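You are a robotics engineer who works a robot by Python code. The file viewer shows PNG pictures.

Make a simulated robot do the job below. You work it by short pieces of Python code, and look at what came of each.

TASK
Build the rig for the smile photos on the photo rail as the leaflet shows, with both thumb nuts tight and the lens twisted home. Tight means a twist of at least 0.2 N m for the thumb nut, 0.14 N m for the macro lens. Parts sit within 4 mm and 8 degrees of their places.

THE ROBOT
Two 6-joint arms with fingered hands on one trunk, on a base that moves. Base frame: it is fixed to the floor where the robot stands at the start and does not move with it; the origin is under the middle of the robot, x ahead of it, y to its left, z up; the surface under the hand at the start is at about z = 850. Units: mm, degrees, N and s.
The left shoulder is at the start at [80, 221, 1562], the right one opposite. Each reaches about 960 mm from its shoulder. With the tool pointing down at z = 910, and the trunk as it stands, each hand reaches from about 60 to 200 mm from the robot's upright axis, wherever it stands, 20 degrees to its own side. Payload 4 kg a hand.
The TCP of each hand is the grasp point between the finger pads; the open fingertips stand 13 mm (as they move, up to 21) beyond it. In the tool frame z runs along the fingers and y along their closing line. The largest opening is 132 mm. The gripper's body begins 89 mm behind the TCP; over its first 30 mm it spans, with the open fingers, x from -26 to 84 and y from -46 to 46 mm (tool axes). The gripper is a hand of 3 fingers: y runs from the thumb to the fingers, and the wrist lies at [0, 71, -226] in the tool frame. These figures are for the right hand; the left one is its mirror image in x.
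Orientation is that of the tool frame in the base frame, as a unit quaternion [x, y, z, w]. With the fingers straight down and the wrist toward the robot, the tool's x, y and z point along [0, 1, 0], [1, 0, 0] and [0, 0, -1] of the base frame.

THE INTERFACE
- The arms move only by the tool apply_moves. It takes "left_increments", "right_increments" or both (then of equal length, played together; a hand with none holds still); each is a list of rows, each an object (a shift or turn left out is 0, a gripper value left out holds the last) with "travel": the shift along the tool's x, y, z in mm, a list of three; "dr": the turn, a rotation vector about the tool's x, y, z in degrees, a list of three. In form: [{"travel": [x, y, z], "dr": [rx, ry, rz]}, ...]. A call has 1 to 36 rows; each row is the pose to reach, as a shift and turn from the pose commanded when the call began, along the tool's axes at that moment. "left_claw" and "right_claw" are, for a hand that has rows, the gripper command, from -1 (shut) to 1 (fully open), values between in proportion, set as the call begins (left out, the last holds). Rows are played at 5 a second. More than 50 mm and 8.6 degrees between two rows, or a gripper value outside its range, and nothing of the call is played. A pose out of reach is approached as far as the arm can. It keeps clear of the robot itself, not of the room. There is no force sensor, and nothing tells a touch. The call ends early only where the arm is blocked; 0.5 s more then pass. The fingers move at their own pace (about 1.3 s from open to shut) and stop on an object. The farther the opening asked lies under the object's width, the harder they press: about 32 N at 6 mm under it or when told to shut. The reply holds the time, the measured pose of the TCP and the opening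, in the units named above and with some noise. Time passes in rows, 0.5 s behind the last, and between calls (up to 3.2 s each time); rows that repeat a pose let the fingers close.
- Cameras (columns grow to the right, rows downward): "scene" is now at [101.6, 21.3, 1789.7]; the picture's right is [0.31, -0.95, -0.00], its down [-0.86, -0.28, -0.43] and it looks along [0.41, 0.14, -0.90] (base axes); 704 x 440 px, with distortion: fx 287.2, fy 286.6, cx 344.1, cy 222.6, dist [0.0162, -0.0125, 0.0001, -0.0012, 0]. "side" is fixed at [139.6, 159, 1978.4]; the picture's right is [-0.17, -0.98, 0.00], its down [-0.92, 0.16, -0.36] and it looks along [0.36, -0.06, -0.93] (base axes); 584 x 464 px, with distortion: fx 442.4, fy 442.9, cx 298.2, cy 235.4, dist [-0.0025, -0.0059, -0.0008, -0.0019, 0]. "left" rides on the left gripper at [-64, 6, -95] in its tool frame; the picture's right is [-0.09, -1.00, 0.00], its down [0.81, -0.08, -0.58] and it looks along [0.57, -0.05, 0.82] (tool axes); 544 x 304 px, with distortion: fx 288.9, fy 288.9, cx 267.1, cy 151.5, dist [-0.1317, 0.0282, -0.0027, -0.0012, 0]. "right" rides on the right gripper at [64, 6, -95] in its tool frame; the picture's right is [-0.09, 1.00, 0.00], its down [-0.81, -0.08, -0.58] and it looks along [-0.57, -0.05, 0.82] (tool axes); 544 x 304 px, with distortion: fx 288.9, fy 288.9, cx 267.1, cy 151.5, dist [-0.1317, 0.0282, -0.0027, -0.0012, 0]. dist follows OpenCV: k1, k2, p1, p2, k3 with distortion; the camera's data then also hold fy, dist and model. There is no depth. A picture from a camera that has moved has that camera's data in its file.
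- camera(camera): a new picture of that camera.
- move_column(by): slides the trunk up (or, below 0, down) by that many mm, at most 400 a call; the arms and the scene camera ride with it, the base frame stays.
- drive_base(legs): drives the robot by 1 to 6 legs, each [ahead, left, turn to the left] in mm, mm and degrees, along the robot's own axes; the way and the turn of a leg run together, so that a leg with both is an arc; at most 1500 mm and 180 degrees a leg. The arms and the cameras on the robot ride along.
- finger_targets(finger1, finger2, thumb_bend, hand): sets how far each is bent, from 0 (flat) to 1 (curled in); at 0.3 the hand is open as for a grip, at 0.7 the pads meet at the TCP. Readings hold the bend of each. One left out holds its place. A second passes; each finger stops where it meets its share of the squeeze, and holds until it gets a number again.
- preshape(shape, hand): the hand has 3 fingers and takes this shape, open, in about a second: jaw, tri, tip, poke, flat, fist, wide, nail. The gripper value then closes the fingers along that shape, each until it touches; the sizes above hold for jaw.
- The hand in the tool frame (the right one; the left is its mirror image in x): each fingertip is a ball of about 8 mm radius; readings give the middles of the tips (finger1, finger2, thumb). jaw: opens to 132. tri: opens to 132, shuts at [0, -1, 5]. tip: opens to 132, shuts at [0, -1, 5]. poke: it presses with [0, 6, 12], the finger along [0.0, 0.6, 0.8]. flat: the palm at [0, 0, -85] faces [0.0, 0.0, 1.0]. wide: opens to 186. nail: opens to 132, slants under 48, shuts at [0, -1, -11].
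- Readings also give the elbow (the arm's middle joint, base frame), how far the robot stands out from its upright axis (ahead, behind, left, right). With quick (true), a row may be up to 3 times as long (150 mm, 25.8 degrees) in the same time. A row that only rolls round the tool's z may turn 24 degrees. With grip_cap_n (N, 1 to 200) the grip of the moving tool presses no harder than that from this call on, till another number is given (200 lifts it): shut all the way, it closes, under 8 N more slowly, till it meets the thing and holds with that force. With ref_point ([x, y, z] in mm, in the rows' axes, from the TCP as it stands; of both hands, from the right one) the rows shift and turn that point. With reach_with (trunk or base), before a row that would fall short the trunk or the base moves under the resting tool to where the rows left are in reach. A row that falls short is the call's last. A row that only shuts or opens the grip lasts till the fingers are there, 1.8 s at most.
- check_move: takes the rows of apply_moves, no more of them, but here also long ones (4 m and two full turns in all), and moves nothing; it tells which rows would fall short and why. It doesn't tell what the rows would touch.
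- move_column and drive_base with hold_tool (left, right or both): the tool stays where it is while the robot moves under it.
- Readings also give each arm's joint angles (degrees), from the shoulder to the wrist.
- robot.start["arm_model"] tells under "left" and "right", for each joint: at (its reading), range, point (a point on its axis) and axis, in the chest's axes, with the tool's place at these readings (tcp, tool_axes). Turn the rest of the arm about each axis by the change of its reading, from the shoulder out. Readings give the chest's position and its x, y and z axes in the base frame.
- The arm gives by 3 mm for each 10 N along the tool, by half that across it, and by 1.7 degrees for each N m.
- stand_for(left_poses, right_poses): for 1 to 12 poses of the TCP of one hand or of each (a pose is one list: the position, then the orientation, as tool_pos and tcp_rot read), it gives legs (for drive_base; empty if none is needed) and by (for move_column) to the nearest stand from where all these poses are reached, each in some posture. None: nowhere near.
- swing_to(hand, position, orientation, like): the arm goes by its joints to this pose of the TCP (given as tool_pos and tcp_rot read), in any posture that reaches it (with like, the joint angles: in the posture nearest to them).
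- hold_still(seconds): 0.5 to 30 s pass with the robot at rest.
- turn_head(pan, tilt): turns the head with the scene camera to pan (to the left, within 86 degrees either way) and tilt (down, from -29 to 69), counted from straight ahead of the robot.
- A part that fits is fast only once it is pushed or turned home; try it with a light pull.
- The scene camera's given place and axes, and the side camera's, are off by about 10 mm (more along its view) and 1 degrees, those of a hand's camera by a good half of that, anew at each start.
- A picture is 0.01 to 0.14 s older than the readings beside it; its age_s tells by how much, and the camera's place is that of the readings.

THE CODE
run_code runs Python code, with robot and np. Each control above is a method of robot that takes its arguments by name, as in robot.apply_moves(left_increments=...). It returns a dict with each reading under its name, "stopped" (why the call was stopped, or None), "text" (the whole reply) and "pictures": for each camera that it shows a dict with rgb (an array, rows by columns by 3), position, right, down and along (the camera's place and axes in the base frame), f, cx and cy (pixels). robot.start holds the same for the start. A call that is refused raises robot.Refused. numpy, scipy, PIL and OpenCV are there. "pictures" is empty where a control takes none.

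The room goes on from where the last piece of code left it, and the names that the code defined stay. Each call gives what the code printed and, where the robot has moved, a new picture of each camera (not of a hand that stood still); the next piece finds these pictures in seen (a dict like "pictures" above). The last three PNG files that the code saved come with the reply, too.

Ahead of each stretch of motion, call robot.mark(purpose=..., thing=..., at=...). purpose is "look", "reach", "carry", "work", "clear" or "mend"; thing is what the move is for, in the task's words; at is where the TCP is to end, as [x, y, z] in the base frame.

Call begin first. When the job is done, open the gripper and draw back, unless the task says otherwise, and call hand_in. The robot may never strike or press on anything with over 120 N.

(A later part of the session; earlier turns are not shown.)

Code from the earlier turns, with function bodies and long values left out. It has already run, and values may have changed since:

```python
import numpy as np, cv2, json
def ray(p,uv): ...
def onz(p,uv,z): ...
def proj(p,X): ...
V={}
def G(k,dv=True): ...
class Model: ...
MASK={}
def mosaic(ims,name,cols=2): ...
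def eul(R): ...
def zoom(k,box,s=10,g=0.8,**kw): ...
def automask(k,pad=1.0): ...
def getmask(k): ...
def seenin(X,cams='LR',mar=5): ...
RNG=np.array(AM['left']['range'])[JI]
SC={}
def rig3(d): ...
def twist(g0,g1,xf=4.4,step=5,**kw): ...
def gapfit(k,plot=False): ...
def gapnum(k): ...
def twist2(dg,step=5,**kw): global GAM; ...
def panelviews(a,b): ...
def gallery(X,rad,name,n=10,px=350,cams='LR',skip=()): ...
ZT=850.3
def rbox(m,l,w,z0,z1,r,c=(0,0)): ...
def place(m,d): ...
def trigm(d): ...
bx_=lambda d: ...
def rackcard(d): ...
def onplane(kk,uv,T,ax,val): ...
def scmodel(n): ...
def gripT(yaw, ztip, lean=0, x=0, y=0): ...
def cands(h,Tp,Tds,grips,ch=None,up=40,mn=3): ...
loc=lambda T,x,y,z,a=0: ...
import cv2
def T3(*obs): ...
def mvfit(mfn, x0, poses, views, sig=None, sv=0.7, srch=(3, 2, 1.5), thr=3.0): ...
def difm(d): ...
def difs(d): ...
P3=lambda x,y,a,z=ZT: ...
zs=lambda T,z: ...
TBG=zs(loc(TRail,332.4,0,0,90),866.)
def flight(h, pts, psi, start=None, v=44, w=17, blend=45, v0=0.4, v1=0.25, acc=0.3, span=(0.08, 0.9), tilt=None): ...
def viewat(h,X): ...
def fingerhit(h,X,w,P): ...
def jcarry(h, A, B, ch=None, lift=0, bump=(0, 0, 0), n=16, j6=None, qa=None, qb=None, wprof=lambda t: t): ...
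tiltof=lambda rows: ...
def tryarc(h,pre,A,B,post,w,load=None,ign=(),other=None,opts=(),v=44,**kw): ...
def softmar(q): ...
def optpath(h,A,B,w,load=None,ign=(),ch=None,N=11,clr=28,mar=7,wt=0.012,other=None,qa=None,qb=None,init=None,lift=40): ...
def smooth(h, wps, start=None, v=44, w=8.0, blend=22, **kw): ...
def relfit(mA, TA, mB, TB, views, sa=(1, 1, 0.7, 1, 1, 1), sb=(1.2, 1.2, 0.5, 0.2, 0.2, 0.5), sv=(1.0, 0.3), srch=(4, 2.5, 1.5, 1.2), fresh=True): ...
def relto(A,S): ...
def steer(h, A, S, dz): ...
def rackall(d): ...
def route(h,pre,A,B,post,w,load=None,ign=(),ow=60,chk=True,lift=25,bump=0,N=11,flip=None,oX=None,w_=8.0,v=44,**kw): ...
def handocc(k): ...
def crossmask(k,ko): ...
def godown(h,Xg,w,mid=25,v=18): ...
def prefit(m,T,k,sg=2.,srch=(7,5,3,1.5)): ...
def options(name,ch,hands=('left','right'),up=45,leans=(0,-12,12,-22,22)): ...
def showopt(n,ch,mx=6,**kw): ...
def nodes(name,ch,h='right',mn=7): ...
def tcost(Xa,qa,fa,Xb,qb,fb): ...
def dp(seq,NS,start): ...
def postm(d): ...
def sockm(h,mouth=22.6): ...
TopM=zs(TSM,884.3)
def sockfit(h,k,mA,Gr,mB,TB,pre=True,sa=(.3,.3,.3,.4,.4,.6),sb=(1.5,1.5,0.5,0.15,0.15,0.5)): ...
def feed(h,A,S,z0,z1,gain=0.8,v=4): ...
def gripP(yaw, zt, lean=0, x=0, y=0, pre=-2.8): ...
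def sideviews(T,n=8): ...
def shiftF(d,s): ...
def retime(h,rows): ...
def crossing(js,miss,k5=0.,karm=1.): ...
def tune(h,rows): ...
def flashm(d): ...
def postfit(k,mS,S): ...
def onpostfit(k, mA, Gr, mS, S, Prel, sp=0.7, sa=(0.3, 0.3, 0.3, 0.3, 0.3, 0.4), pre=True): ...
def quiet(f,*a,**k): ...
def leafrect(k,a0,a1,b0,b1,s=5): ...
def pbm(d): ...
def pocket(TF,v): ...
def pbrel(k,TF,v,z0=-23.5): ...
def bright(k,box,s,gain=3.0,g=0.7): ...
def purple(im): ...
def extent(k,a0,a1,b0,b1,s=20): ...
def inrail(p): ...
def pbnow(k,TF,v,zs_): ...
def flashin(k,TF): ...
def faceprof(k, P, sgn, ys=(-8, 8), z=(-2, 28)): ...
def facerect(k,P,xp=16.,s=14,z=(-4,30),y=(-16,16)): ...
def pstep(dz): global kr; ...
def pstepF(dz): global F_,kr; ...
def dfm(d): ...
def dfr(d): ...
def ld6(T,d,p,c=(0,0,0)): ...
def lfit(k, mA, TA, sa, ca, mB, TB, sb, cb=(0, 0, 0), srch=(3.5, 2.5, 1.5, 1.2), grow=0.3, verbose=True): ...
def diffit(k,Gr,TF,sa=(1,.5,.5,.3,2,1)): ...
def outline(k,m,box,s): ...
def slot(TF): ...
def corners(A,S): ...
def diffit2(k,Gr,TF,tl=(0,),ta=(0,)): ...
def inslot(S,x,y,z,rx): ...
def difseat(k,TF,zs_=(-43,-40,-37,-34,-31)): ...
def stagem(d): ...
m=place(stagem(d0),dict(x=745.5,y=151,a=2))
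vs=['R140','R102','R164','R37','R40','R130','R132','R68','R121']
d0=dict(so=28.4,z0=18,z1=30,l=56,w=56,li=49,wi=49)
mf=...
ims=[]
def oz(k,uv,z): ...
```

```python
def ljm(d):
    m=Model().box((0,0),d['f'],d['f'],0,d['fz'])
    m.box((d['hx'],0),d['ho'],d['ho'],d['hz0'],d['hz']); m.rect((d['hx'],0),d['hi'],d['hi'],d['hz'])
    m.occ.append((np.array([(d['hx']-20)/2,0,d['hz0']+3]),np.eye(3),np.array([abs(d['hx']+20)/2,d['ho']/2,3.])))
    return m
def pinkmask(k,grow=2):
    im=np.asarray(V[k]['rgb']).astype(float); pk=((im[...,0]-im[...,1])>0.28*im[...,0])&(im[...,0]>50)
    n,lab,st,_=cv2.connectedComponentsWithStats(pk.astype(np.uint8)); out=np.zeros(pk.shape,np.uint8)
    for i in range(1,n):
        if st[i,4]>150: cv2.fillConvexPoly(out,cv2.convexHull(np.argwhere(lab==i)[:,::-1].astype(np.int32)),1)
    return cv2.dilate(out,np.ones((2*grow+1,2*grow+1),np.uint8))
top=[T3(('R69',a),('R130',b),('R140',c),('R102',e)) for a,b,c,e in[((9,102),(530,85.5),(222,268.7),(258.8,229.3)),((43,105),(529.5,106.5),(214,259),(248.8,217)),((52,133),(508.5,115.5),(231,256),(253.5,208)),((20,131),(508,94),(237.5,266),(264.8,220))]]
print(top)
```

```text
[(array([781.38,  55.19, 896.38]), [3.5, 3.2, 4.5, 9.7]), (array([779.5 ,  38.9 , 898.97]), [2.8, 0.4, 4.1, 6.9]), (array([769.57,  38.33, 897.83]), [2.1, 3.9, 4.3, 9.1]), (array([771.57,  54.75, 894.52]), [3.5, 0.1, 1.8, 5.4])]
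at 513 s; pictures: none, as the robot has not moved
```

```python
top=[T3(('R69',a),('R130',b),('R140',c),('R102',e)) for a,b,c,e in[((9,102),(530,85.5),(222,268.7),(248.8,217)),((43,105),(529.5,106.5),(214,259),(253.5,208)),((52,133),(508.5,115.5),(231,256),(264.8,220)),((20,131),(508,94),(237.5,266),(258.8,229.3))]]
print(top); c=np.mean([t[0] for t in top],0); print(c)
vs=['R69','R68','R130','R140','R142','R102','R120','R164']
for k in vs: automask(k,0.3); MASK[k]=MASK[k]*(1-pinkmask(k))
d0=dict(f=48,fz=8,hx=-41.5,ho=18,hi=13,hz0=7,hz=c[2]-ZT)
LJd,ps,mf=mvfit(ljm,d0,{'p':dict(x=736,y=58.5,a=164.5)},{k:'p' for k in vs},sig=dict(f=1,fz=2,hx=2,ho=1,hi=1,hz0=2,hz=2),sv=0.9,srch=(4,2.5,1.5,1.0))
def tiles(mf,vs,c,rad,name,px=400,n=4):
    ims=[]
    for k in vs:
        g=G(k); uv=proj(g,np.array([c],float))[0]; r_=int(rad*289/np.linalg.norm(g['position']-c)); H,W_=g['rgb'].shape[:2]; box=(max(0,int(uv[0]-r_)),max(0,int(uv[1]-r_)),min(W_,int(uv[0]+r_)),min(H,int(uv[1]+r_)))
        im=outline(k,mf(k),box,px/(2*r_)); cv2.putText(im,k,(5,im.shape[0]-8),0,0.6,(255,255,255),2); ims.append(im)
    mosaic(ims,name,n)
tiles(mf,vs,np.array([748,55,872.]),62,'a.png')
```

```text
[(array([784.67,  52.51, 896.7 ]), [0.5, 0.3, 0.9, 0.6]), (array([780.09,  37.15, 896.93]), [0.4, 0.3, 1.4, 1.4]), (array([766.49,  41.23, 896.83]), [0.7, 0.6, 1.2, 1.1]), (array([771.21,  56.82, 896.78]), [0.4, 0.5, 1.2, 1.0])]
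[775.62  46.93 896.81]
f=48.23(0.39) fz=6.75(0.33) hx=-40.93(0.19) ho=15.56(0.10) hi=13.26(0.23) hz0=7.42(0.38) hz=47.23(0.29) px=736.28(0.39) py=59.01(0.43) pa=162.55(0.25) | n {'R69': (118, 140), 'R68': (60, 71), 'R130': (108, 118), 'R140': (95, 102), 'R142': (70, 74), 'R102': (63, 64), 'R120': (64, 76), 'R164': (56, 56)} med 0.33
at 513 s; pictures: a.png
```

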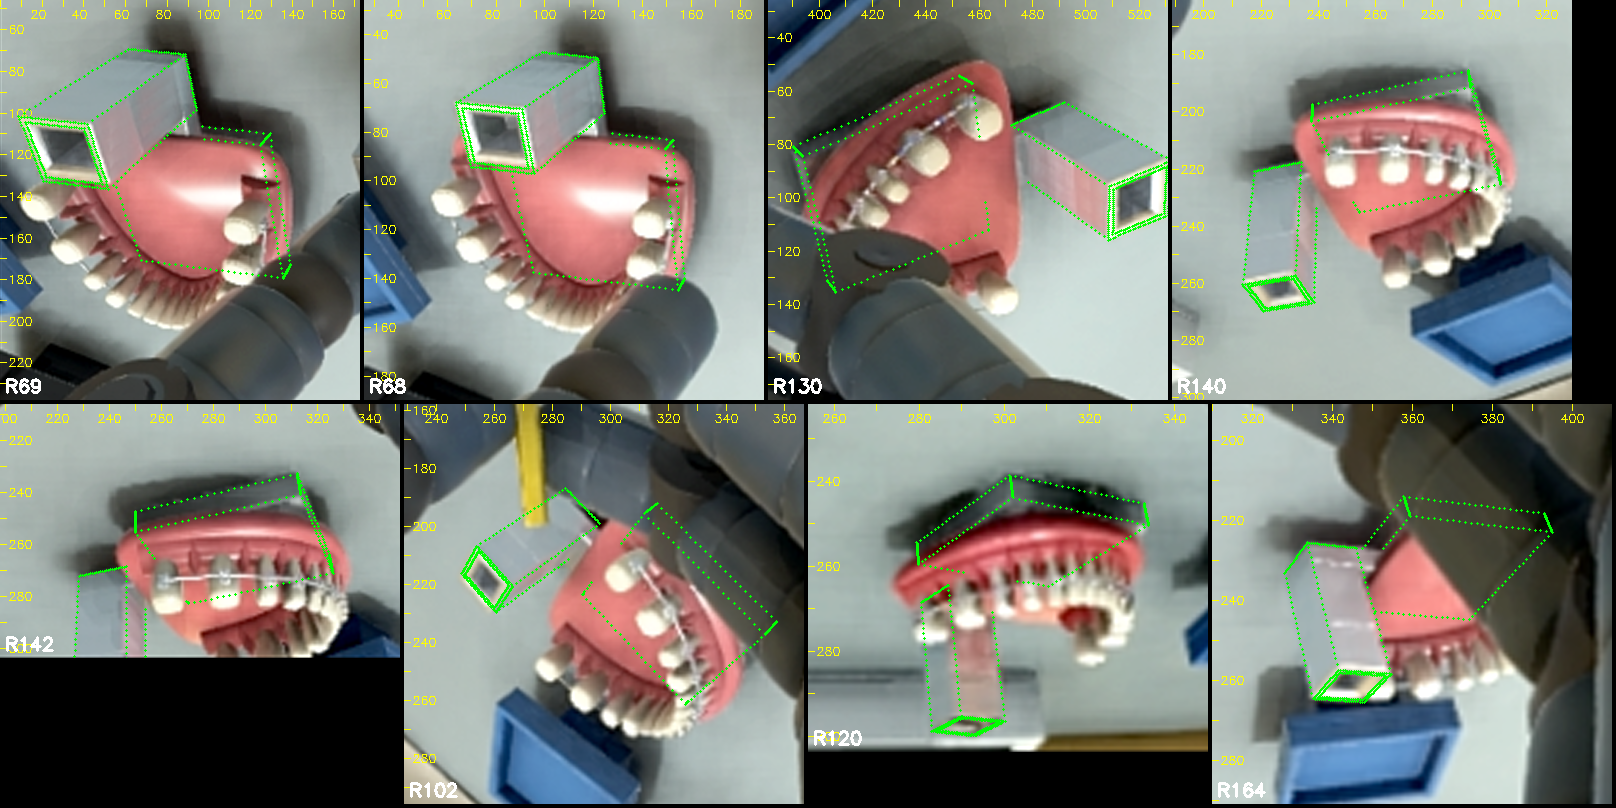

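```python
def ljm(d):
    m=Model().box((0,0),d['f'],d['fw'],0,d['fz'])
    m.box((d['hx'],0),d['hl'],d['hw'],d['hz0'],d['hz']); m.rect((d['hx'],0),d['hl']-2*d['wl'],d['hw']-2*d['wl'],d['hz'])
    m.occ.append((np.array([(d['hx']-20)/2,0,d['hz0']+3]),np.eye(3),np.array([abs(d['hx']+20)/2,d['hw']/2,3.])))
    return m
d0=dict(f=48,fw=48,fz=7,hx=-41,hl=14.3,hw=16.2,wl=1.6,hz0=7.4,hz=46.5)
LJd,ps,mfL=mvfit(ljm,d0,{'p':dict(x=736.3,y=59,a=163)},{k:'p' for k in vs},sig=dict(f=1,fw=2,fz=2,hx=2,hl=1,hw=1,wl=.5,hz0=2,hz=2),sv=0.9,srch=(3,2,1.5,1.0))
TLJ=P3(ps['p']['x'],ps['p']['y'],ps['p']['a'],ZT)
tiles(mfL,vs,np.array([748,55,872.]),62,'a.png')
def viewoff(mf,k,m0,T): return mf(k).seg[0][0]-m0.moved(*T).seg[0][0]
def pinkraw(k):
    im=np.asarray(V[k]['rgb']).astype(float); return ((im[...,0]-im[...,1])>0.22*im[...,0])&(im[...,0]>45)
gx,gy,gz=np.arange(-40,45.),np.arange(-45,45.1),np.arange(4,44.)
GX,GY,GZ=np.meshgrid(gx,gy,gz,indexing='ij'); Pl=np.c_[GX.ravel(),GY.ravel(),GZ.ravel()]; Pw=Pl@TLJ[1].T+TLJ[0]
keepv=np.ones(len(Pl),bool); ims=[]
for k in['R69','R68','R130','R133','R140','R142','R102','R120']:
    off=viewoff(mfL,k,ljm(LJd),TLJ) if k in vs else np.zeros(3)
    hull=pinkmask(k,0)>0; im=np.asarray(V[k]['rgb']).astype(float)
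    near=cv2.dilate(hull.astype(np.uint8),np.ones((41,41),np.uint8))>0
    teeth=near&(im[...,0]>im[...,2]+8)&(im[...,0]>110)
    obj=(hull|teeth).astype(np.uint8); pts_=np.argwhere(obj&near)[:,::-1].astype(np.int32); full=np.zeros_like(obj); cv2.fillConvexPoly(full,cv2.convexHull(pts_),1)
    automask(k,0.3); unk=(getmask(k)==0)
    uv=proj(G(k),Pw+off); ui=np.round(uv).astype(int); ins=(ui[:,0]>=0)&(ui[:,0]<544)&(ui[:,1]>=0)&(ui[:,1]<304)
    ok=np.ones(len(Pl),bool); ok[ins]=(full[ui[ins,1],ui[ins,0]]>0)|unk[ui[ins,1],ui[ins,0]]; keepv&=ok
vol=keepv.reshape(GX.shape); vol=vol&vol[:,::-1,:]
for x in(-28,-24,-18,-12,-6,0,6,12,18,24,28):
    sl=vol[np.where(gx==x)[0][0]]; print('x',x,[ (int(gy[sl[:,j]].max()) if sl[:,j].any() else -1) for j in range(2,38,2)])
print('z',gz[2:38:2])
```

```text
f=48.17(0.40) fw=47.59(0.67) fz=6.66(0.32) hx=-41.16(0.18) hl=14.58(0.12) hw=16.65(0.15) wl=2.20(0.11) hz0=7.90(0.39) hz=46.63(0.31) px=736.09(0.38) py=58.94(0.42) pa=162.98(0.22) | n {'R69': (123, 138), 'R68': (65, 69), 'R130': (103, 109), 'R140': (91, 98), 'R142': (70, 73), 'R102': (62, 62), 'R120': (62, 72), 'R164': (52, 54)} med 0.17

x -28 [4, 11, 16, 22, 27, 28, 27, 25, 23, 21, 20, 18, 21, 21, 19, 15, 9, 2]
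x -24 [21, 27, 30, 31, 33, 34, 33, 33, 32, 31, 29, 27, 26, 24, 22, 17, 10, 3]
x -18 [28, 29, 31, 32, 34, 36, 37, 37, 35, 35, 34, 32, 32, 30, 26, 21, 16, 8]
x -12 [29, 30, 32, 33, 35, 37, 38, 39, 39, 38, 37, 35, 33, 31, 28, 21, 16, 11]
x -6 [29, 31, 33, 34, 36, 38, 39, 40, 39, 37, 36, 34, 32, 30, 28, 25, 17, 11]
x 0 [31, 32, 33, 35, 37, 38, 38, 38, 37, 35, 34, 32, 30, 29, 26, 23, 20, 17]
x 6 [31, 33, 34, 36, 37, 35, 35, 34, 32, 32, 30, 29, 27, 25, 23, 20, 17, 13]
x 12 [32, 34, 33, 33, 32, 32, 30, 29, 29, 27, 26, 26, 24, 22, 19, 16, 12, 9]
x 18 [28, 27, 28, 28, 39, 27, 26, 26, 24, 23, 22, 21, 20, 17, 14, 9, 6, 1]
x 24 [11, 35, 35, 33, 22, 22, 21, 21, 20, 18, 17, 15, 11, 8, 5, 1, -1, -1]
x 28 [31, 3, 15, 18, 17, 18, 16, 15, 13, 10, 7, 4, 1, -1, -1, -1, -1, -1]
z [ 6.  8. 10. 12. 14. 16. 18. 20. 22. 24. 26. 28. 30. 32. 34. 36. 38. 40.]
at 513 s; pictures: a.png
```

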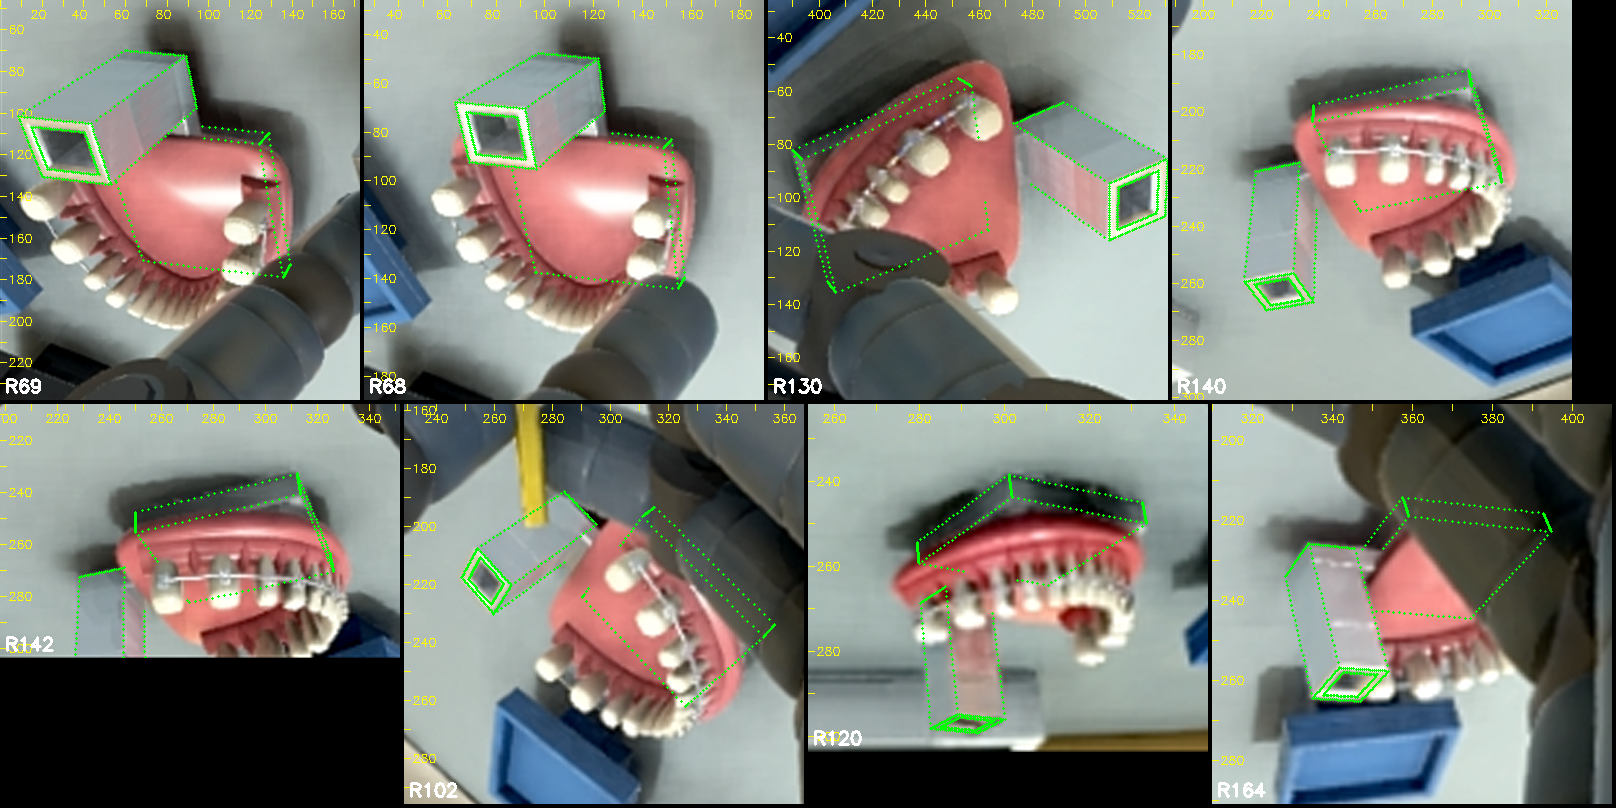

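```python
def tangents(k,T,off=np.zeros(3),thr=0.25,c=None,rad=60):
    g=G(k); im=np.asarray(V[k]['rgb']).astype(np.float32); s=4
    red=cv2.resize((im[...,0]-im[...,1])/(im[...,0]+25),None,fx=s,fy=s,interpolation=cv2.INTER_CUBIC); pk=(red>thr*0.62).astype(np.uint8); strong=red>thr
    pk=cv2.morphologyEx(pk,cv2.MORPH_OPEN,np.ones((9,9),np.uint8))
    n,lab,st,_=cv2.connectedComponentsWithStats(pk); u0=proj(g,(T[0]+T[1]@np.array(c))[None])[0]*s; rr=rad*289*s/np.linalg.norm(g['position']-T[0]); pts_=[]
    for i in range(1,n):
        if st[i,4]>2500 and strong[lab==i].mean()>0.6 and np.linalg.norm(st[i,:2]+st[i,2:4]/2-u0)<rr: pts_.append(np.argwhere(lab==i)[:,::-1])
    P_=np.vstack(pts_).astype(np.int32); H_=(cv2.convexHull(P_)[:,0].astype(float)+0.5)/s-0.5
    automask(k,0.3); mk_=cv2.erode(getmask(k),np.ones((5,5),np.uint8)); D=np.array([np.ravel(ray(g,h_[None])) for h_ in H_]); D/=np.linalg.norm(D,axis=1,keepdims=True); dm=D.mean(0); dm/=np.linalg.norm(dm)
    e1=np.cross(dm,[0,0,1.]); e1/=np.linalg.norm(e1); e2=np.cross(dm,e1); Q=np.c_[D@e1,D@e2]/(D@dm)[:,None]; out=[]
    for a in np.radians(np.arange(0,360,6)):
        u=np.array([np.cos(a),np.sin(a)]); j=(Q@u).argmax(); p=H_[j]
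        if not(3<p[0]<540 and 3<p[1]<300) or mk_[int(p[1]),int(p[0])]==0: continue
        nn=e1*u[0]+e2*u[1]-dm*(Q[j]@u); nn/=np.linalg.norm(nn); nl=T[1].T@nn; out.append((nl,nn@(g['position']-off-T[0]),k,p))
    return out
def gumfit(obs,knots,zc0,r0):
    A_=[];b_=[]
    for nl,h_,k,p in obs:
        ph=abs(np.degrees(np.arctan2(nl[1],nl[0]))); w=np.array([np.interp(ph,knots,np.eye(len(knots))[i]) for i in range(len(knots))]); nxy=np.hypot(nl[0],nl[1])
        A_.append(np.r_[w*nxy,nl[2],1-nxy]); b_.append(h_)
    A_=np.array(A_); b_=np.array(b_); w=np.ones(len(b_)); n=len(knots)
    Pm=np.zeros((n,n+2)); Pb=np.zeros(n); Pm[0,n]=0.2; Pb[0]=0.2*zc0; Pm[1,n+1]=0.5; Pb[1]=0.5*r0
    for i in range(1,n-1): Pm[i+1,i-1:i+2]=np.array([1,-2,1])*0.15
    for it in range(10):
        x=np.linalg.lstsq(np.vstack([A_*w[:,None],Pm]),np.r_[b_*w,Pb],rcond=None)[0]; r=A_@x-b_; w=1/np.sqrt(1+(r/0.6)**2)
    print('support',dict(zip(knots.tolist(),x[:n].round(1).tolist())),'zc %.1f r %.1f'%(x[n],x[n+1]),'med',np.median(abs(r)).round(2),len(r)); return x,r
obs=[]
for k in['R69','R68','R130','R133','R140','R142','R102','R120']:
    off=viewoff(mfL,k,ljm(LJd),TLJ) if k in vs else np.zeros(3)
    for o in tangents(k,TLJ,off,c=(0,0,18)):
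        ph=abs(np.degrees(np.arctan2(o[0][1],o[0][0])))
        if o[0][2]<0.15 or ph>140: obs.append(o)
knots=np.arange(0,181,15.); xg,r=gumfit(obs,knots,17,4)
for k in set(o[2] for o in obs): print(k,np.round([r[i] for i,o in enumerate(obs) if o[2]==k],1))
```

```text
support {0.0: 31.0, 15.0: 31.5, 30.0: 32.0, 45.0: 31.7, 60.0: 31.6, 75.0: 31.4, 90.0: 34.7, 105.0: 38.7, 120.0: 40.7, 135.0: 41.0, 150.0: 38.7, 165.0: 34.6, 180.0: 29.2} zc 15.0 r 5.0 med 0.26 251
R120 [ 0.2  0.5  0.4  0.2  0.2  0.3  0.5  0.7  0.6  0.4  0.4  0.2 -0.1 -0.  -0.1 -0.4 -0.1 -0.1 -0.1  0.3  0.3  0.1  0.1  0.2  0.3  0.2  0.3  0.2  0.3  0.1  0.1
  0.1  6.5  4.3  2.  -0.3 -0.4 -0.5 -0.2 -0.1  0.2  0.1]
R130 [-0.7 -1.5 -2.1 -2.3 -2.  -1.3 -0.3 -0.1  0.1 -0.4 -0.5 -0.4 -0.4 -0.4 -0.3 -0.4 -0.4 -0.2 -0.1 -0.2 -0.1  0.1 -0.1  0.   0.2 -0.1 -0.6  0.3  0.6  0.6  0.5
  0.5 -0.3]
R140 [-0.2 -0.1 -0.1  0.1 -0.1 -0.2 -0.2 -0.4 -0.6 -0.4 -0.4 -0.3 -0.3 -0.4 -0.2 -0.4  0.   0.1  0.2 -0.1 -0.3 -0.2 -0.2 -0.2 -0.1  0.1  0.1  0.1  0.   0.1  0.
 -0.2  0.6  0.6  0.7  0.6  0.4  0.1 -1.  -1.  -0.7 -0.4]
R133 [ 0.5 -0.3 -0.6 -0.4  0.2  0.8  0.9  0.6  0.6  0.6  0.4  0.4  0.6  0.3  0.2  0.3  0.3  0.1 -0.   0.  -0.1 -0.2 -0.1 -0.1 -0.4 -0.5 -0.   0.3 -0.8 -2.1 -3.
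 -4. ]
R142 [-0.6 -0.5 -0.5 -0.2 -0.3 -0.2  0.   0.4  0.4  0.2  0.1 -0.1 -0.1 -0.3 -0.4 -0.5 -0.  -0.   0.   0.1  0.  -0.  -0.1 -0.  -0.   0.   0.1  0.  -0.1 -0.1 -0.2
  0.8  0.6  0.5 -0.2 -0.5 -0.6 -0.6 -0.6 -0.7]
R69 [11.4 12.  12.6 13.4 12.3 10.7  8.9  6.5  4.   1.3  0.2  0.4  0.3  0.2  0.4  0.2  0.2 -0.1 -0.1 -0.2  0.1 -0.1 -0.   0.2  0.2  0. ]
R68 [ 0.1  0.1  0.3  0.7  0.9  1.3  1.9  2.5  2.7 -0.1  0.   0.3 -0.  -0.1 -0.1 -0.1 -0.1 -0.4 -0.4 -0.4 -0.2 -0.3 -0.2  0.1  0.3 -0.1  0.   0.3  0.6]
R102 [-0.3  0.1  0.1  0.   0.1  0.1  0.1]
at 513 s; pictures: none, as the robot has not moved
```

```python
print([(k,uv,dd) for k,uv,dd in seenin((570,-185,868),'LR',mar=-10) if dd<420])
mosaic([zoom('R123',(0,0,120,130),6.5,g=0.8),zoom('R121',(0,95,110,210),7.3,g=0.8)],'a.png',2)
mosaic([zoom('R91',(440,20,544,140),7,g=0.8),zoom('R153',(40,140,190,285),5.6,g=0.8)],'b.png',2)
mosaic([zoom('R151',(75,85,200,210),6.5,g=0.8),zoom('R2',(260,55,355,150),8.5,g=0.8)],'c.png',2)
```

```text
[('R1', [304, 77], 286), ('R2', [325, 94], 276), ('R3', [442, 173], 215), ('R4', [491, 229], 187), ('R5', [232, 131], 275), ('R68', [430, 233], 321), ('R69', [451, 269], 300), ('R91', [502, 63], 256), ('R117', [61, 117], 254), ('R118', [54, 118], 246), ('R119', [49, 130], 242), ('R120', [40, 145], 235), ('R121', [40, 145], 234), ('R122', [81, 13], 197), ('R123', [47, 59], 161), ('R124', [44, 58], 161), ('R151', [153, 188], 226), ('R152', [138, 239], 198), ('R153', [137, 239], 199)]
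at 513 s; pictures: a.png, b.png, c.png
```

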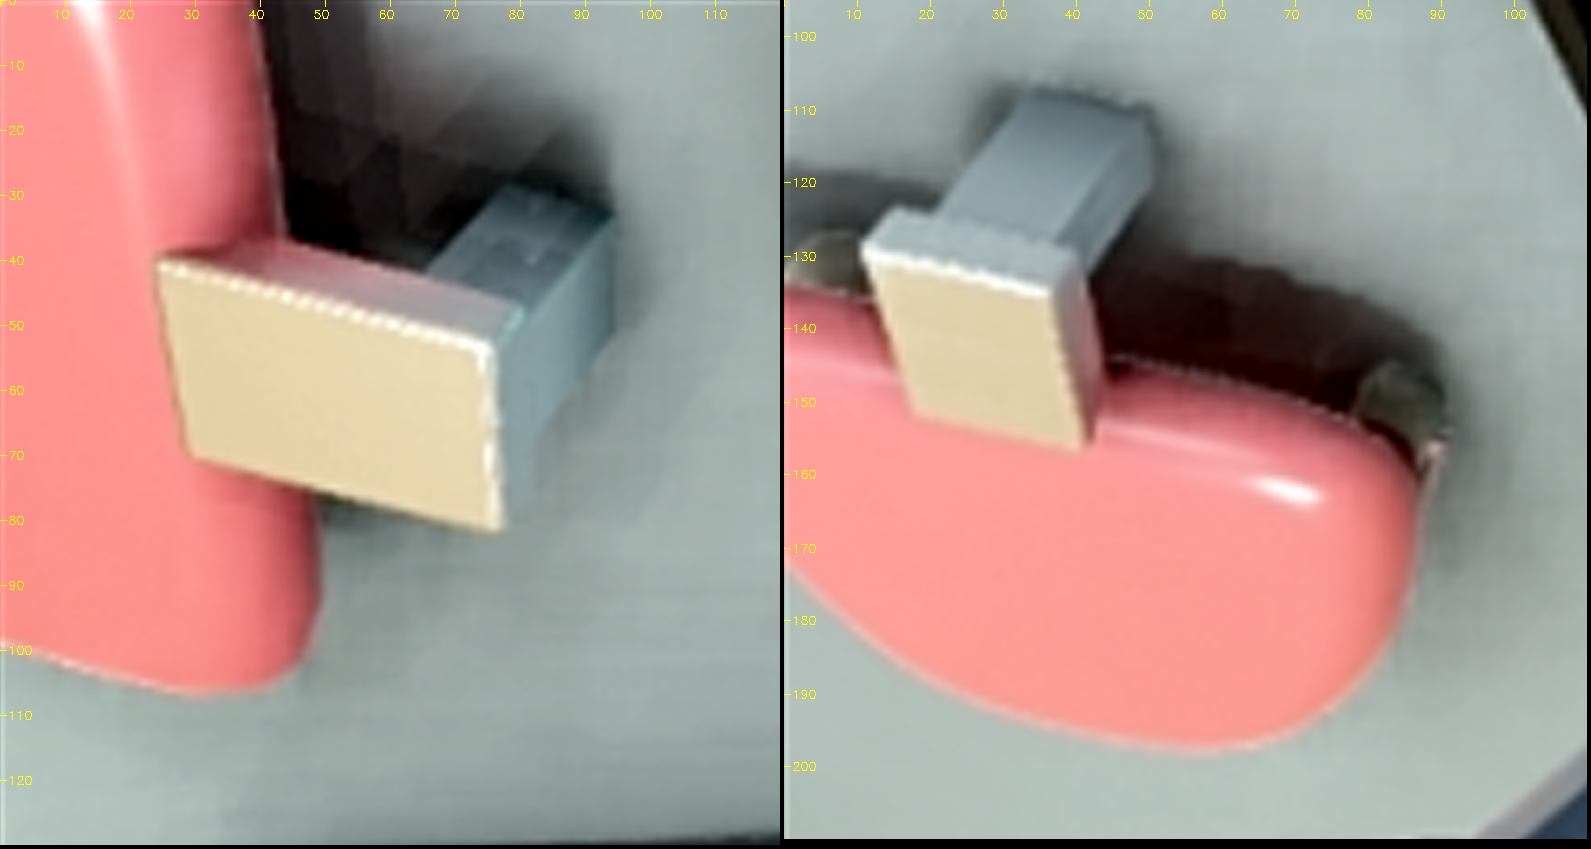

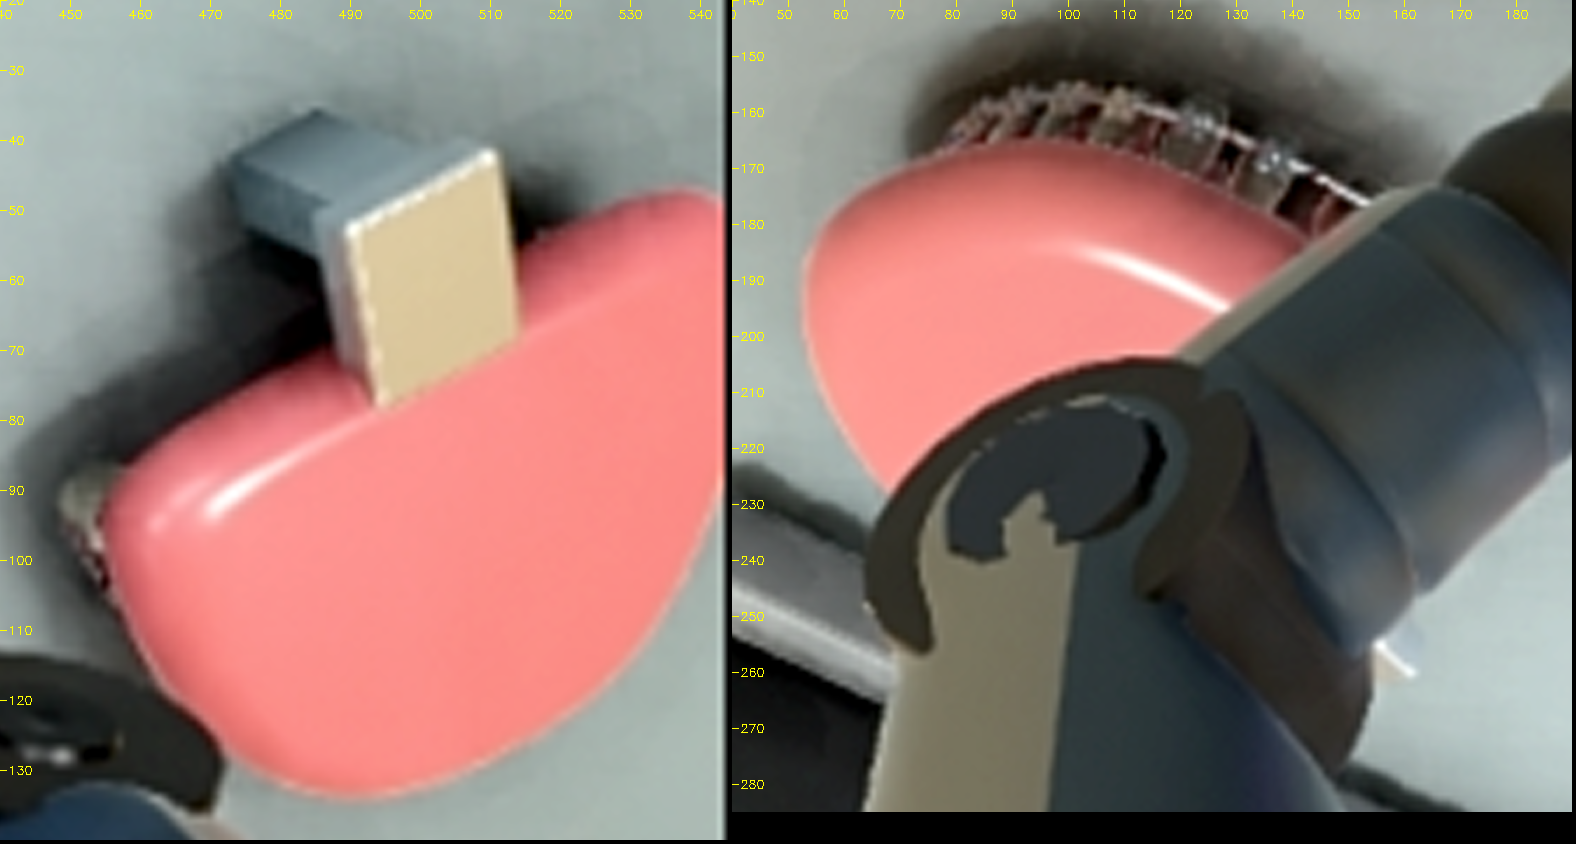

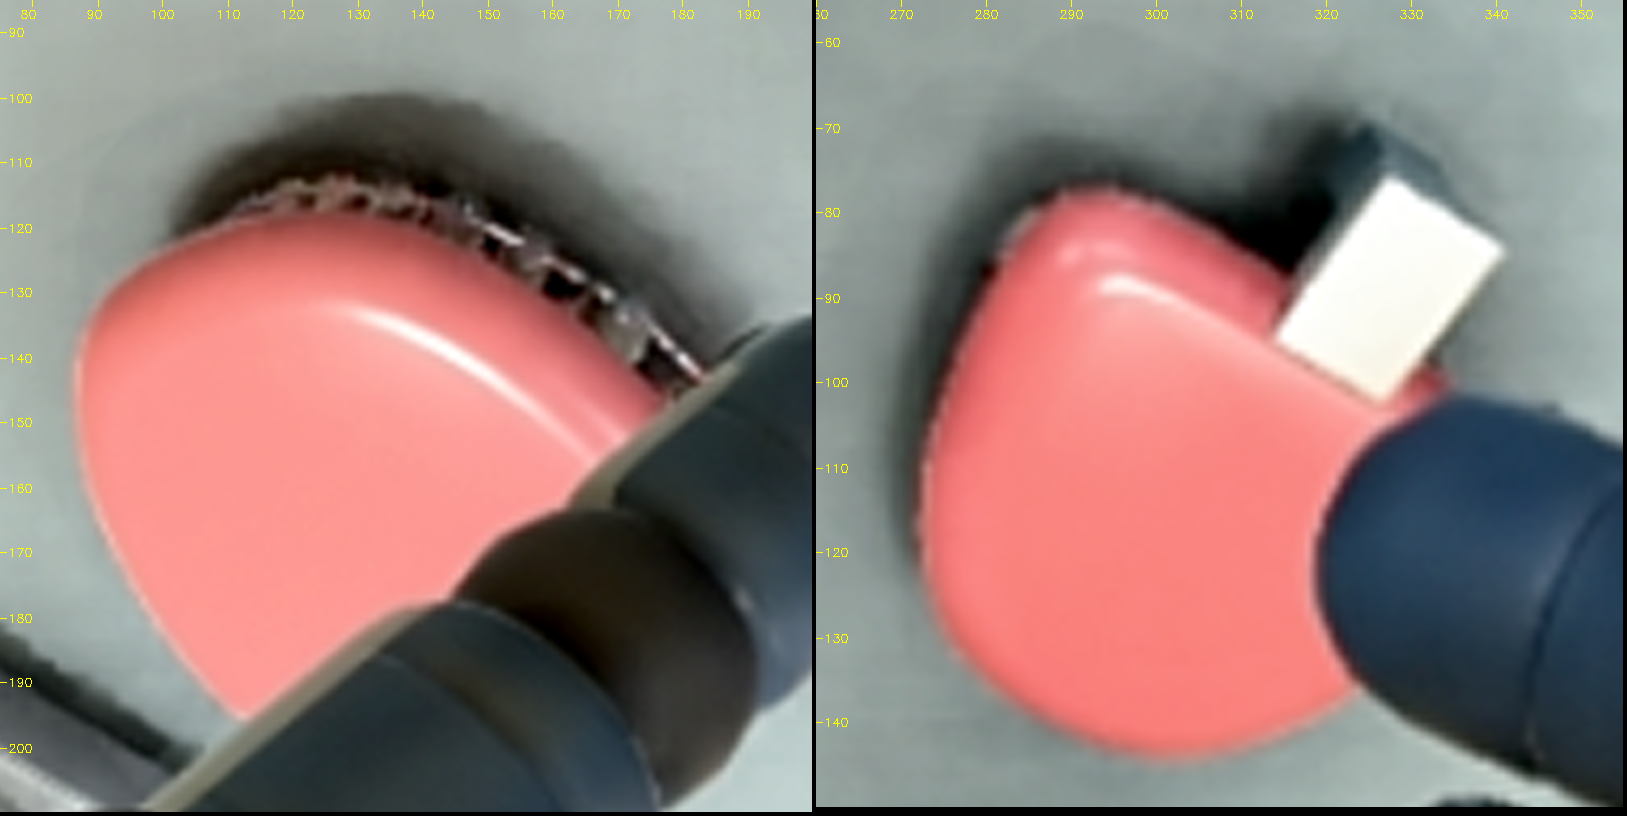

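```python
cs=[T3(('R123',a),('R121',b),('R91',c),('R2',e)) for a,b,c,e in[((76,52.5),(11,129.5),(489,52),(327.5,75.5)),((77.5,82),(37,134.5),(510.7,41),(341,84.7)),((29,70),(42.5,157),(514.5,67.5),(326.5,102.5)),((24,39.5),(18,152),(494,79),(314,95.3))]]
for c in cs: print(c)
C_=np.array([c[0] for c in cs]); print(np.linalg.norm(C_-np.roll(C_,-1,0),axis=1)); ax=(C_[2]+C_[3]-C_[0]-C_[1])/2; print(np.degrees(np.arctan2(ax[1],ax[0])),ax)
print(oz('R121',(34,107.5),ZT),oz('R121',(49.5,110),ZT),oz('R91',(472.5,42.5),ZT),oz('R91',(485.5,35.5),ZT),oz('R123',(78.5,28),ZT),oz('R123',(94.5,32.5),ZT))
```

```text
(array([ 551.54, -193.55,  874.52]), [0.7, 0.4, 0.8, 0.4])
(array([ 554.41, -178.26,  874.14]), [0.6, 1.0, 0.8, 0.7])
(array([ 575.25, -181.9 ,  874.21]), [0.7, 0.4, 1.1, 0.3])
(array([ 572.5 , -197.01,  874.89]), [0.6, 0.7, 0.4, 0.9])
[15.57 21.16 15.37 21.24]
-9.646813033173418 [20.9  -3.55  0.22]
[ 553.1 -192.   850.3] [ 553.6 -181.5  850.3] [ 553.1 -190.4  850.3] [ 554.8 -180.2  850.3] [ 560.8 -193.   850.3] [ 553.3 -191.6  850.3]
at 513 s; pictures: none, as the robot has not moved
```

```python
def ujm(d):
    m=Model().box((0,0),d['pl'],d['pw'],d['pz'],d['az0'],top=False)
    m.box(((d['a0']+d['a1'])/2,0),d['a1']-d['a0'],d['aw'],d['az0'],d['az'])
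    return m
def ujmo(d):
    m=ujm(d); m.occ.append((np.array([34,0,16.5]),np.eye(3),np.array([21,28,5.5]))); return m
vsU=['R123','R121','R91','R2','R5','R117','R122']
for k in vsU: automask(k,0.3)
d0=dict(pl=8,pw=10,pz=0.5,a0=-4.2,a1=17,aw=15.6,az0=19,az=24.2)
UJd,ps,mfU=mvfit(ujmo,d0,{'p':dict(x=557.5,y=-186.5,a=-9.7)},{k:'p' for k in vsU},sig=dict(pl=1,pw=1,pz=.7,a0=1,a1=1,aw=1,az0=2,az=1),sv=0.9,srch=(3,2,1.5,1.0))
TUJ=P3(ps['p']['x'],ps['p']['y'],ps['p']['a'],ZT)
tiles(mfU,vsU,TUJ[0]+[5,0,13],27,'a.png')
obs=[]
for k in['R123','R121','R91','R2','R5','R122','R151','R153','R117']:
    off=viewoff(mfU,k,ujmo(UJd),TUJ) if k in vsU else np.zeros(3)
    obs+=tangents(k,TUJ,off,c=(41,0,16))
lo=[o for o in obs if o[0][2]<0.2]; hi=[o for o in obs if o[0][2]>=0.2]; print(len(lo),len(hi))
T2=loc(TUJ,41,0,0)
sh=lambda ob:[(o[0],o[1]-41*o[0][0],o[2],o[3]) for o in ob]
xu,r=gumfit(sh(obs),knots,17,5)
xu1,r=gumfit(sh(lo),knots,17,5); xu2,r=gumfit(sh(hi),knots,17,5)
```

```text
numpy/_core/fromnumeric.py:3860: RuntimeWarning: Mean of empty slice.
  return _methods._mean(a, axis=axis, dtype=dtype,
numpy/_core/_methods.py:144: RuntimeWarning: invalid value encountered in scalar divide
  ret = ret.dtype.type(ret / rcount)
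pl=8.00(1.00) pw=10.00(1.00) pz=0.50(0.70) a0=-4.20(1.00) a1=17.00(1.00) aw=15.60(1.00) az0=19.00(2.00) az=24.20(1.00) px=557.50(5.00) py=-186.50(5.00) pa=-9.70(5.00) | n {'R5': (0, 5)} med nan

202 137
support {0.0: 444.4, 15.0: 372.9, 30.0: 303.0, 45.0: 235.3, 60.0: 169.1, 75.0: 103.5, 90.0: 38.8, 105.0: -28.1, 120.0: -101.9, 135.0: -186.7, 150.0: -285.5, 165.0: -386.8, 180.0: -487.6} zc 21.0 r 4.9 med 224.9 339
support {0.0: 31.1, 15.0: 31.6, 30.0: 33.7, 45.0: 34.5, 60.0: 30.6, 75.0: 12.6, 90.0: -26.4, 105.0: -79.5, 120.0: -142.7, 135.0: -213.2, 150.0: -287.7, 165.0: -368.0, 180.0: -448.4} zc 15.5 r 4.9 med 114.22 202
support {0.0: 926.1, 15.0: 778.3, 30.0: 636.4, 45.0: 509.5, 60.0: 398.2, 75.0: 302.2, 90.0: 222.0, 105.0: 158.1, 120.0: 107.7, 135.0: 68.0, 150.0: 36.1, 165.0: 9.3, 180.0: -16.9} zc 21.1 r 5.4 med 224.29 137
at 513 s; pictures: a.png
```

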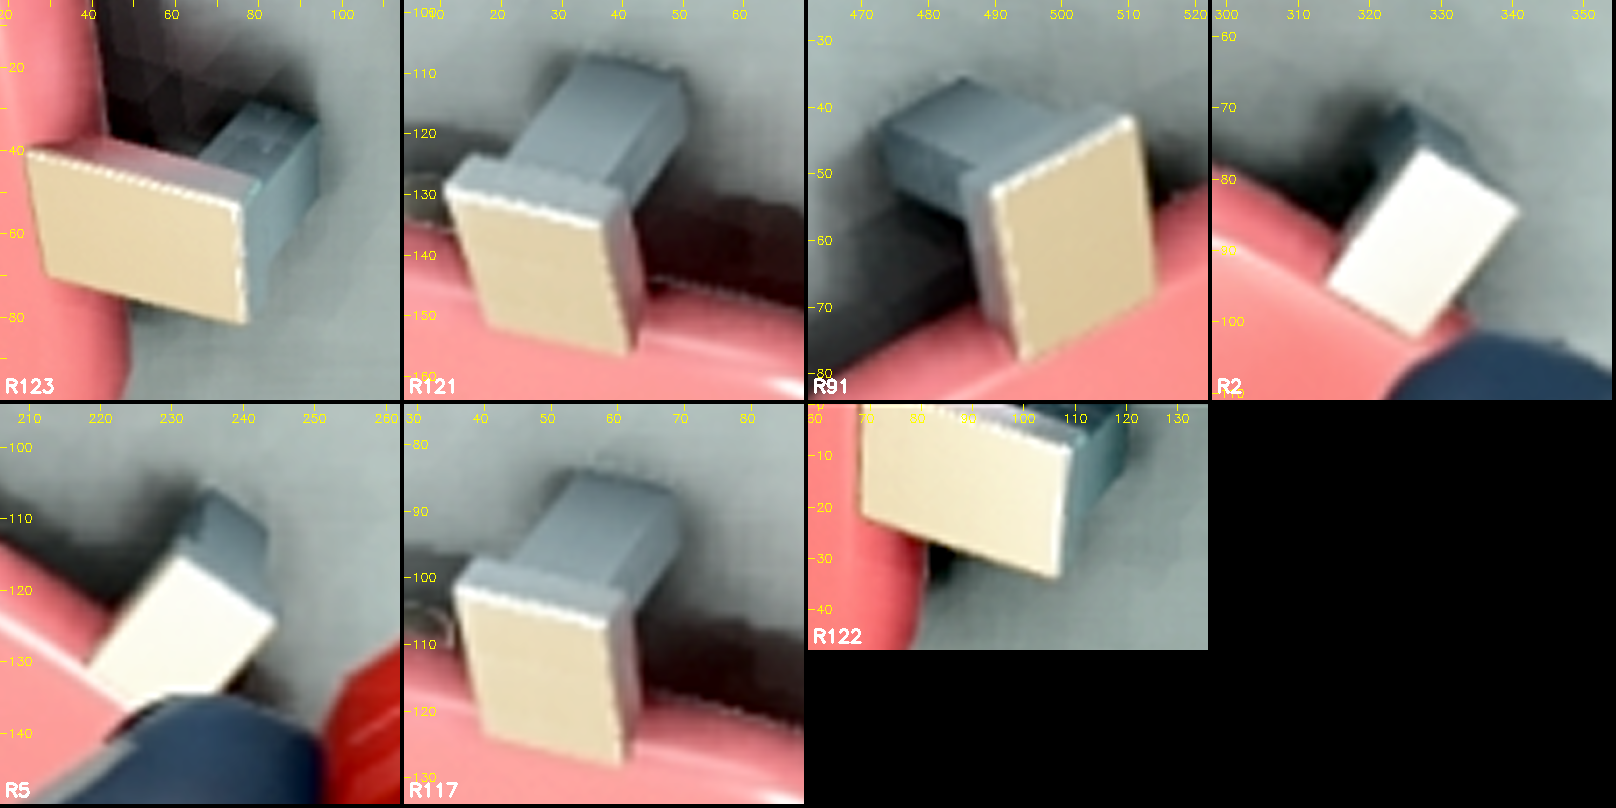

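```python
def ujm(d):
    m=Model().box((0,0),d['nl'],d['nw'],d['nz'],d['az0'],top=False)
    m.box(((d['a0']+d['a1'])/2,0),d['a1']-d['a0'],d['aw'],d['az0'],d['az'])
    return m
d0=dict(nl=8,nw=10,nz=0.5,a0=-4.2,a1=17,aw=15.6,az0=19,az=24.2)
UJd,ps,mfU=mvfit(ujmo,d0,{'p':dict(x=557.5,y=-186.5,a=-9.7)},{k:'p' for k in vsU},sig=dict(nl=1,nw=1,nz=.7,a0=1,a1=1,aw=1,az0=2,az=1),sv=0.9,srch=(3,2,1.5,1.0))
TUJ=P3(ps['p']['x'],ps['p']['y'],ps['p']['a'],ZT)
tiles(mfU,vsU,TUJ[0]+[5,0,13],27,'a.png')
obs=[]
for k in['R123','R121','R91','R2','R5','R122','R151','R153','R117']:
    off=viewoff(mfU,k,ujmo(UJd),TUJ) if k in vsU else np.zeros(3)
    obs+=tangents(k,TUJ,off,c=(41,0,16))
lo=[o for o in obs if o[0][2]<0.2]; hi=[o for o in obs if o[0][2]>=0.2]; print(len(lo),len(hi))
xu,r=gumfit(sh(obs),knots,17,5)
xu1,r=gumfit(sh(lo),knots,17,5); xu2,r=gumfit(sh(hi),knots,17,5)
```

```text
nl=7.92(0.21) nw=10.12(0.21) nz=0.44(0.49) a0=-4.69(0.15) a1=16.39(0.17) aw=15.46(0.13) az0=19.27(0.46) az=24.61(0.44) px=557.28(0.45) py=-186.97(0.38) pa=-9.67(0.42) | n {'R123': (107, 118), 'R121': (74, 74), 'R91': (70, 70), 'R2': (44, 50), 'R5': (38, 46), 'R117': (64, 66), 'R122': (55, 56)} med 0.15

202 137
support {0.0: 31.8, 15.0: 32.1, 30.0: 32.7, 45.0: 31.8, 60.0: 31.0, 75.0: 31.5, 90.0: 35.0, 105.0: 38.7, 120.0: 40.9, 135.0: 40.6, 150.0: 38.0, 165.0: 33.4, 180.0: 29.1} zc 17.5 r 6.6 med 0.3 339
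support {0.0: 31.9, 15.0: 32.1, 30.0: 33.3, 45.0: 32.7, 60.0: 31.1, 75.0: 31.3, 90.0: 34.9, 105.0: 38.7, 120.0: 40.9, 135.0: 40.6, 150.0: 38.0, 165.0: 33.4, 180.0: 29.1} zc 17.0 r 5.0 med 0.28 202
support {0.0: 31.1, 15.0: 31.4, 30.0: 31.8, 45.0: 31.4, 60.0: 30.6, 75.0: 31.8, 90.0: 34.4, 105.0: 38.2, 120.0: 40.6, 135.0: 40.3, 150.0: 28.0, 165.0: 12.0, 180.0: -2.4} zc 18.5 r 5.6 med 0.23 137
at 513 s; pictures: a.png
```

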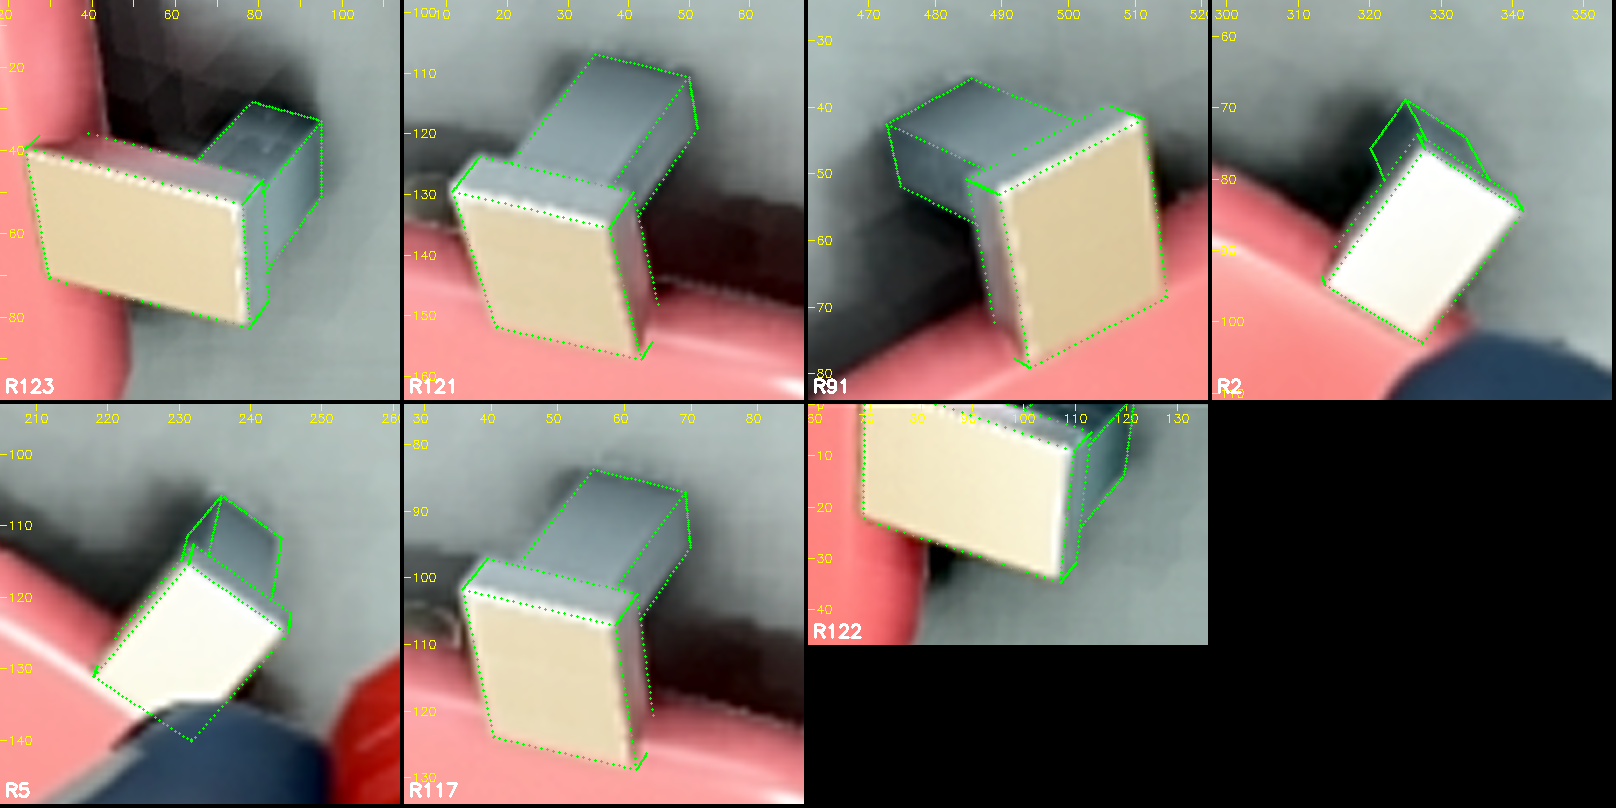

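```python
print(TBG[0],eul(TBG[1]),SC['bg'],SC['bgrack'],SC['bgslot'],TopM[0],eul(TopM[1]))
print([(k,uv,dd) for k,uv,dd in seenin((888,27,900),'LR',mar=-20) if dd<560])
gallery((888,27,915),110,'a.png',n=10,px=320)
gallery((516,-114,880),90,'b.png',n=10,px=320)
print(RNG)
```

```text
[ 516.14 -114.38  866.  ] [13.56  0.    0.  ] ('b', array([888. ,  27. , 928.8]), array([[ 1.  , -0.05,  0.  ],
       [ 0.05,  1.  ,  0.  ],
       [ 0.  ,  0.  ,  1.  ]]), array([ 2. , 70. , 78.5])) ('b', array([889. ,  26. , 860.3]), array([[ 1.  , -0.05,  0.  ],
       [ 0.05,  1.  ,  0.  ],
       [ 0.  ,  0.  ,  1.  ]]), array([14., 81., 10.])) ('b', array([ 516.17, -114.48,  875.5 ]), array([[ 0.23,  0.97,  0.  ],
       [-0.97,  0.23,  0.  ],
       [ 0.  ,  0.  ,  1.  ]]), array([ 6.5, 74.5, 10.5])) [499.02 -43.42 884.3 ] [13.56  0.    0.  ]
[('R1', [321, 303], 539), ('R2', [350, 314], 545), ('R6', [242, 278], 454), ('R77', [202, 50], 407), ('R78', [202, 50], 407), ('R79', [209, 120], 401), ('R80', [209, 119], 402), ('R102', [177, 143], 301), ('R114', [486, 219], 370), ('R115', [506, 263], 359), ('R116', [506, 263], 359), ('R117', [260, 300], 501), ('R118', [257, 304], 497), ('R119', [258, 310], 496), ('R120', [258, 320], 494), ('R121', [258, 320], 494), ('R140', [118, 292], 313), ('R164', [235, 261], 302), ('R165', [235, 297], 287), ('R166', [235, 298], 288), ('R174', [244, 305], 358)]
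[('R102', 295), ('R164', 295), ('R79', 402), ('R77', 405), ('R6', 447), ('L32', 731)]
[('R120', 164), ('R122', 214), ('R2', 286), ('R68', 340), ('L72', 466), ('L32', 593), ('L45', 693)]
[[-107.  107.]
 [ -66.  124.]
 [   2.  147.]
 [-164.  164.]
 [-115.  115.]
 [-172.  172.]]
at 513 s; pictures: a.png, b.png
```

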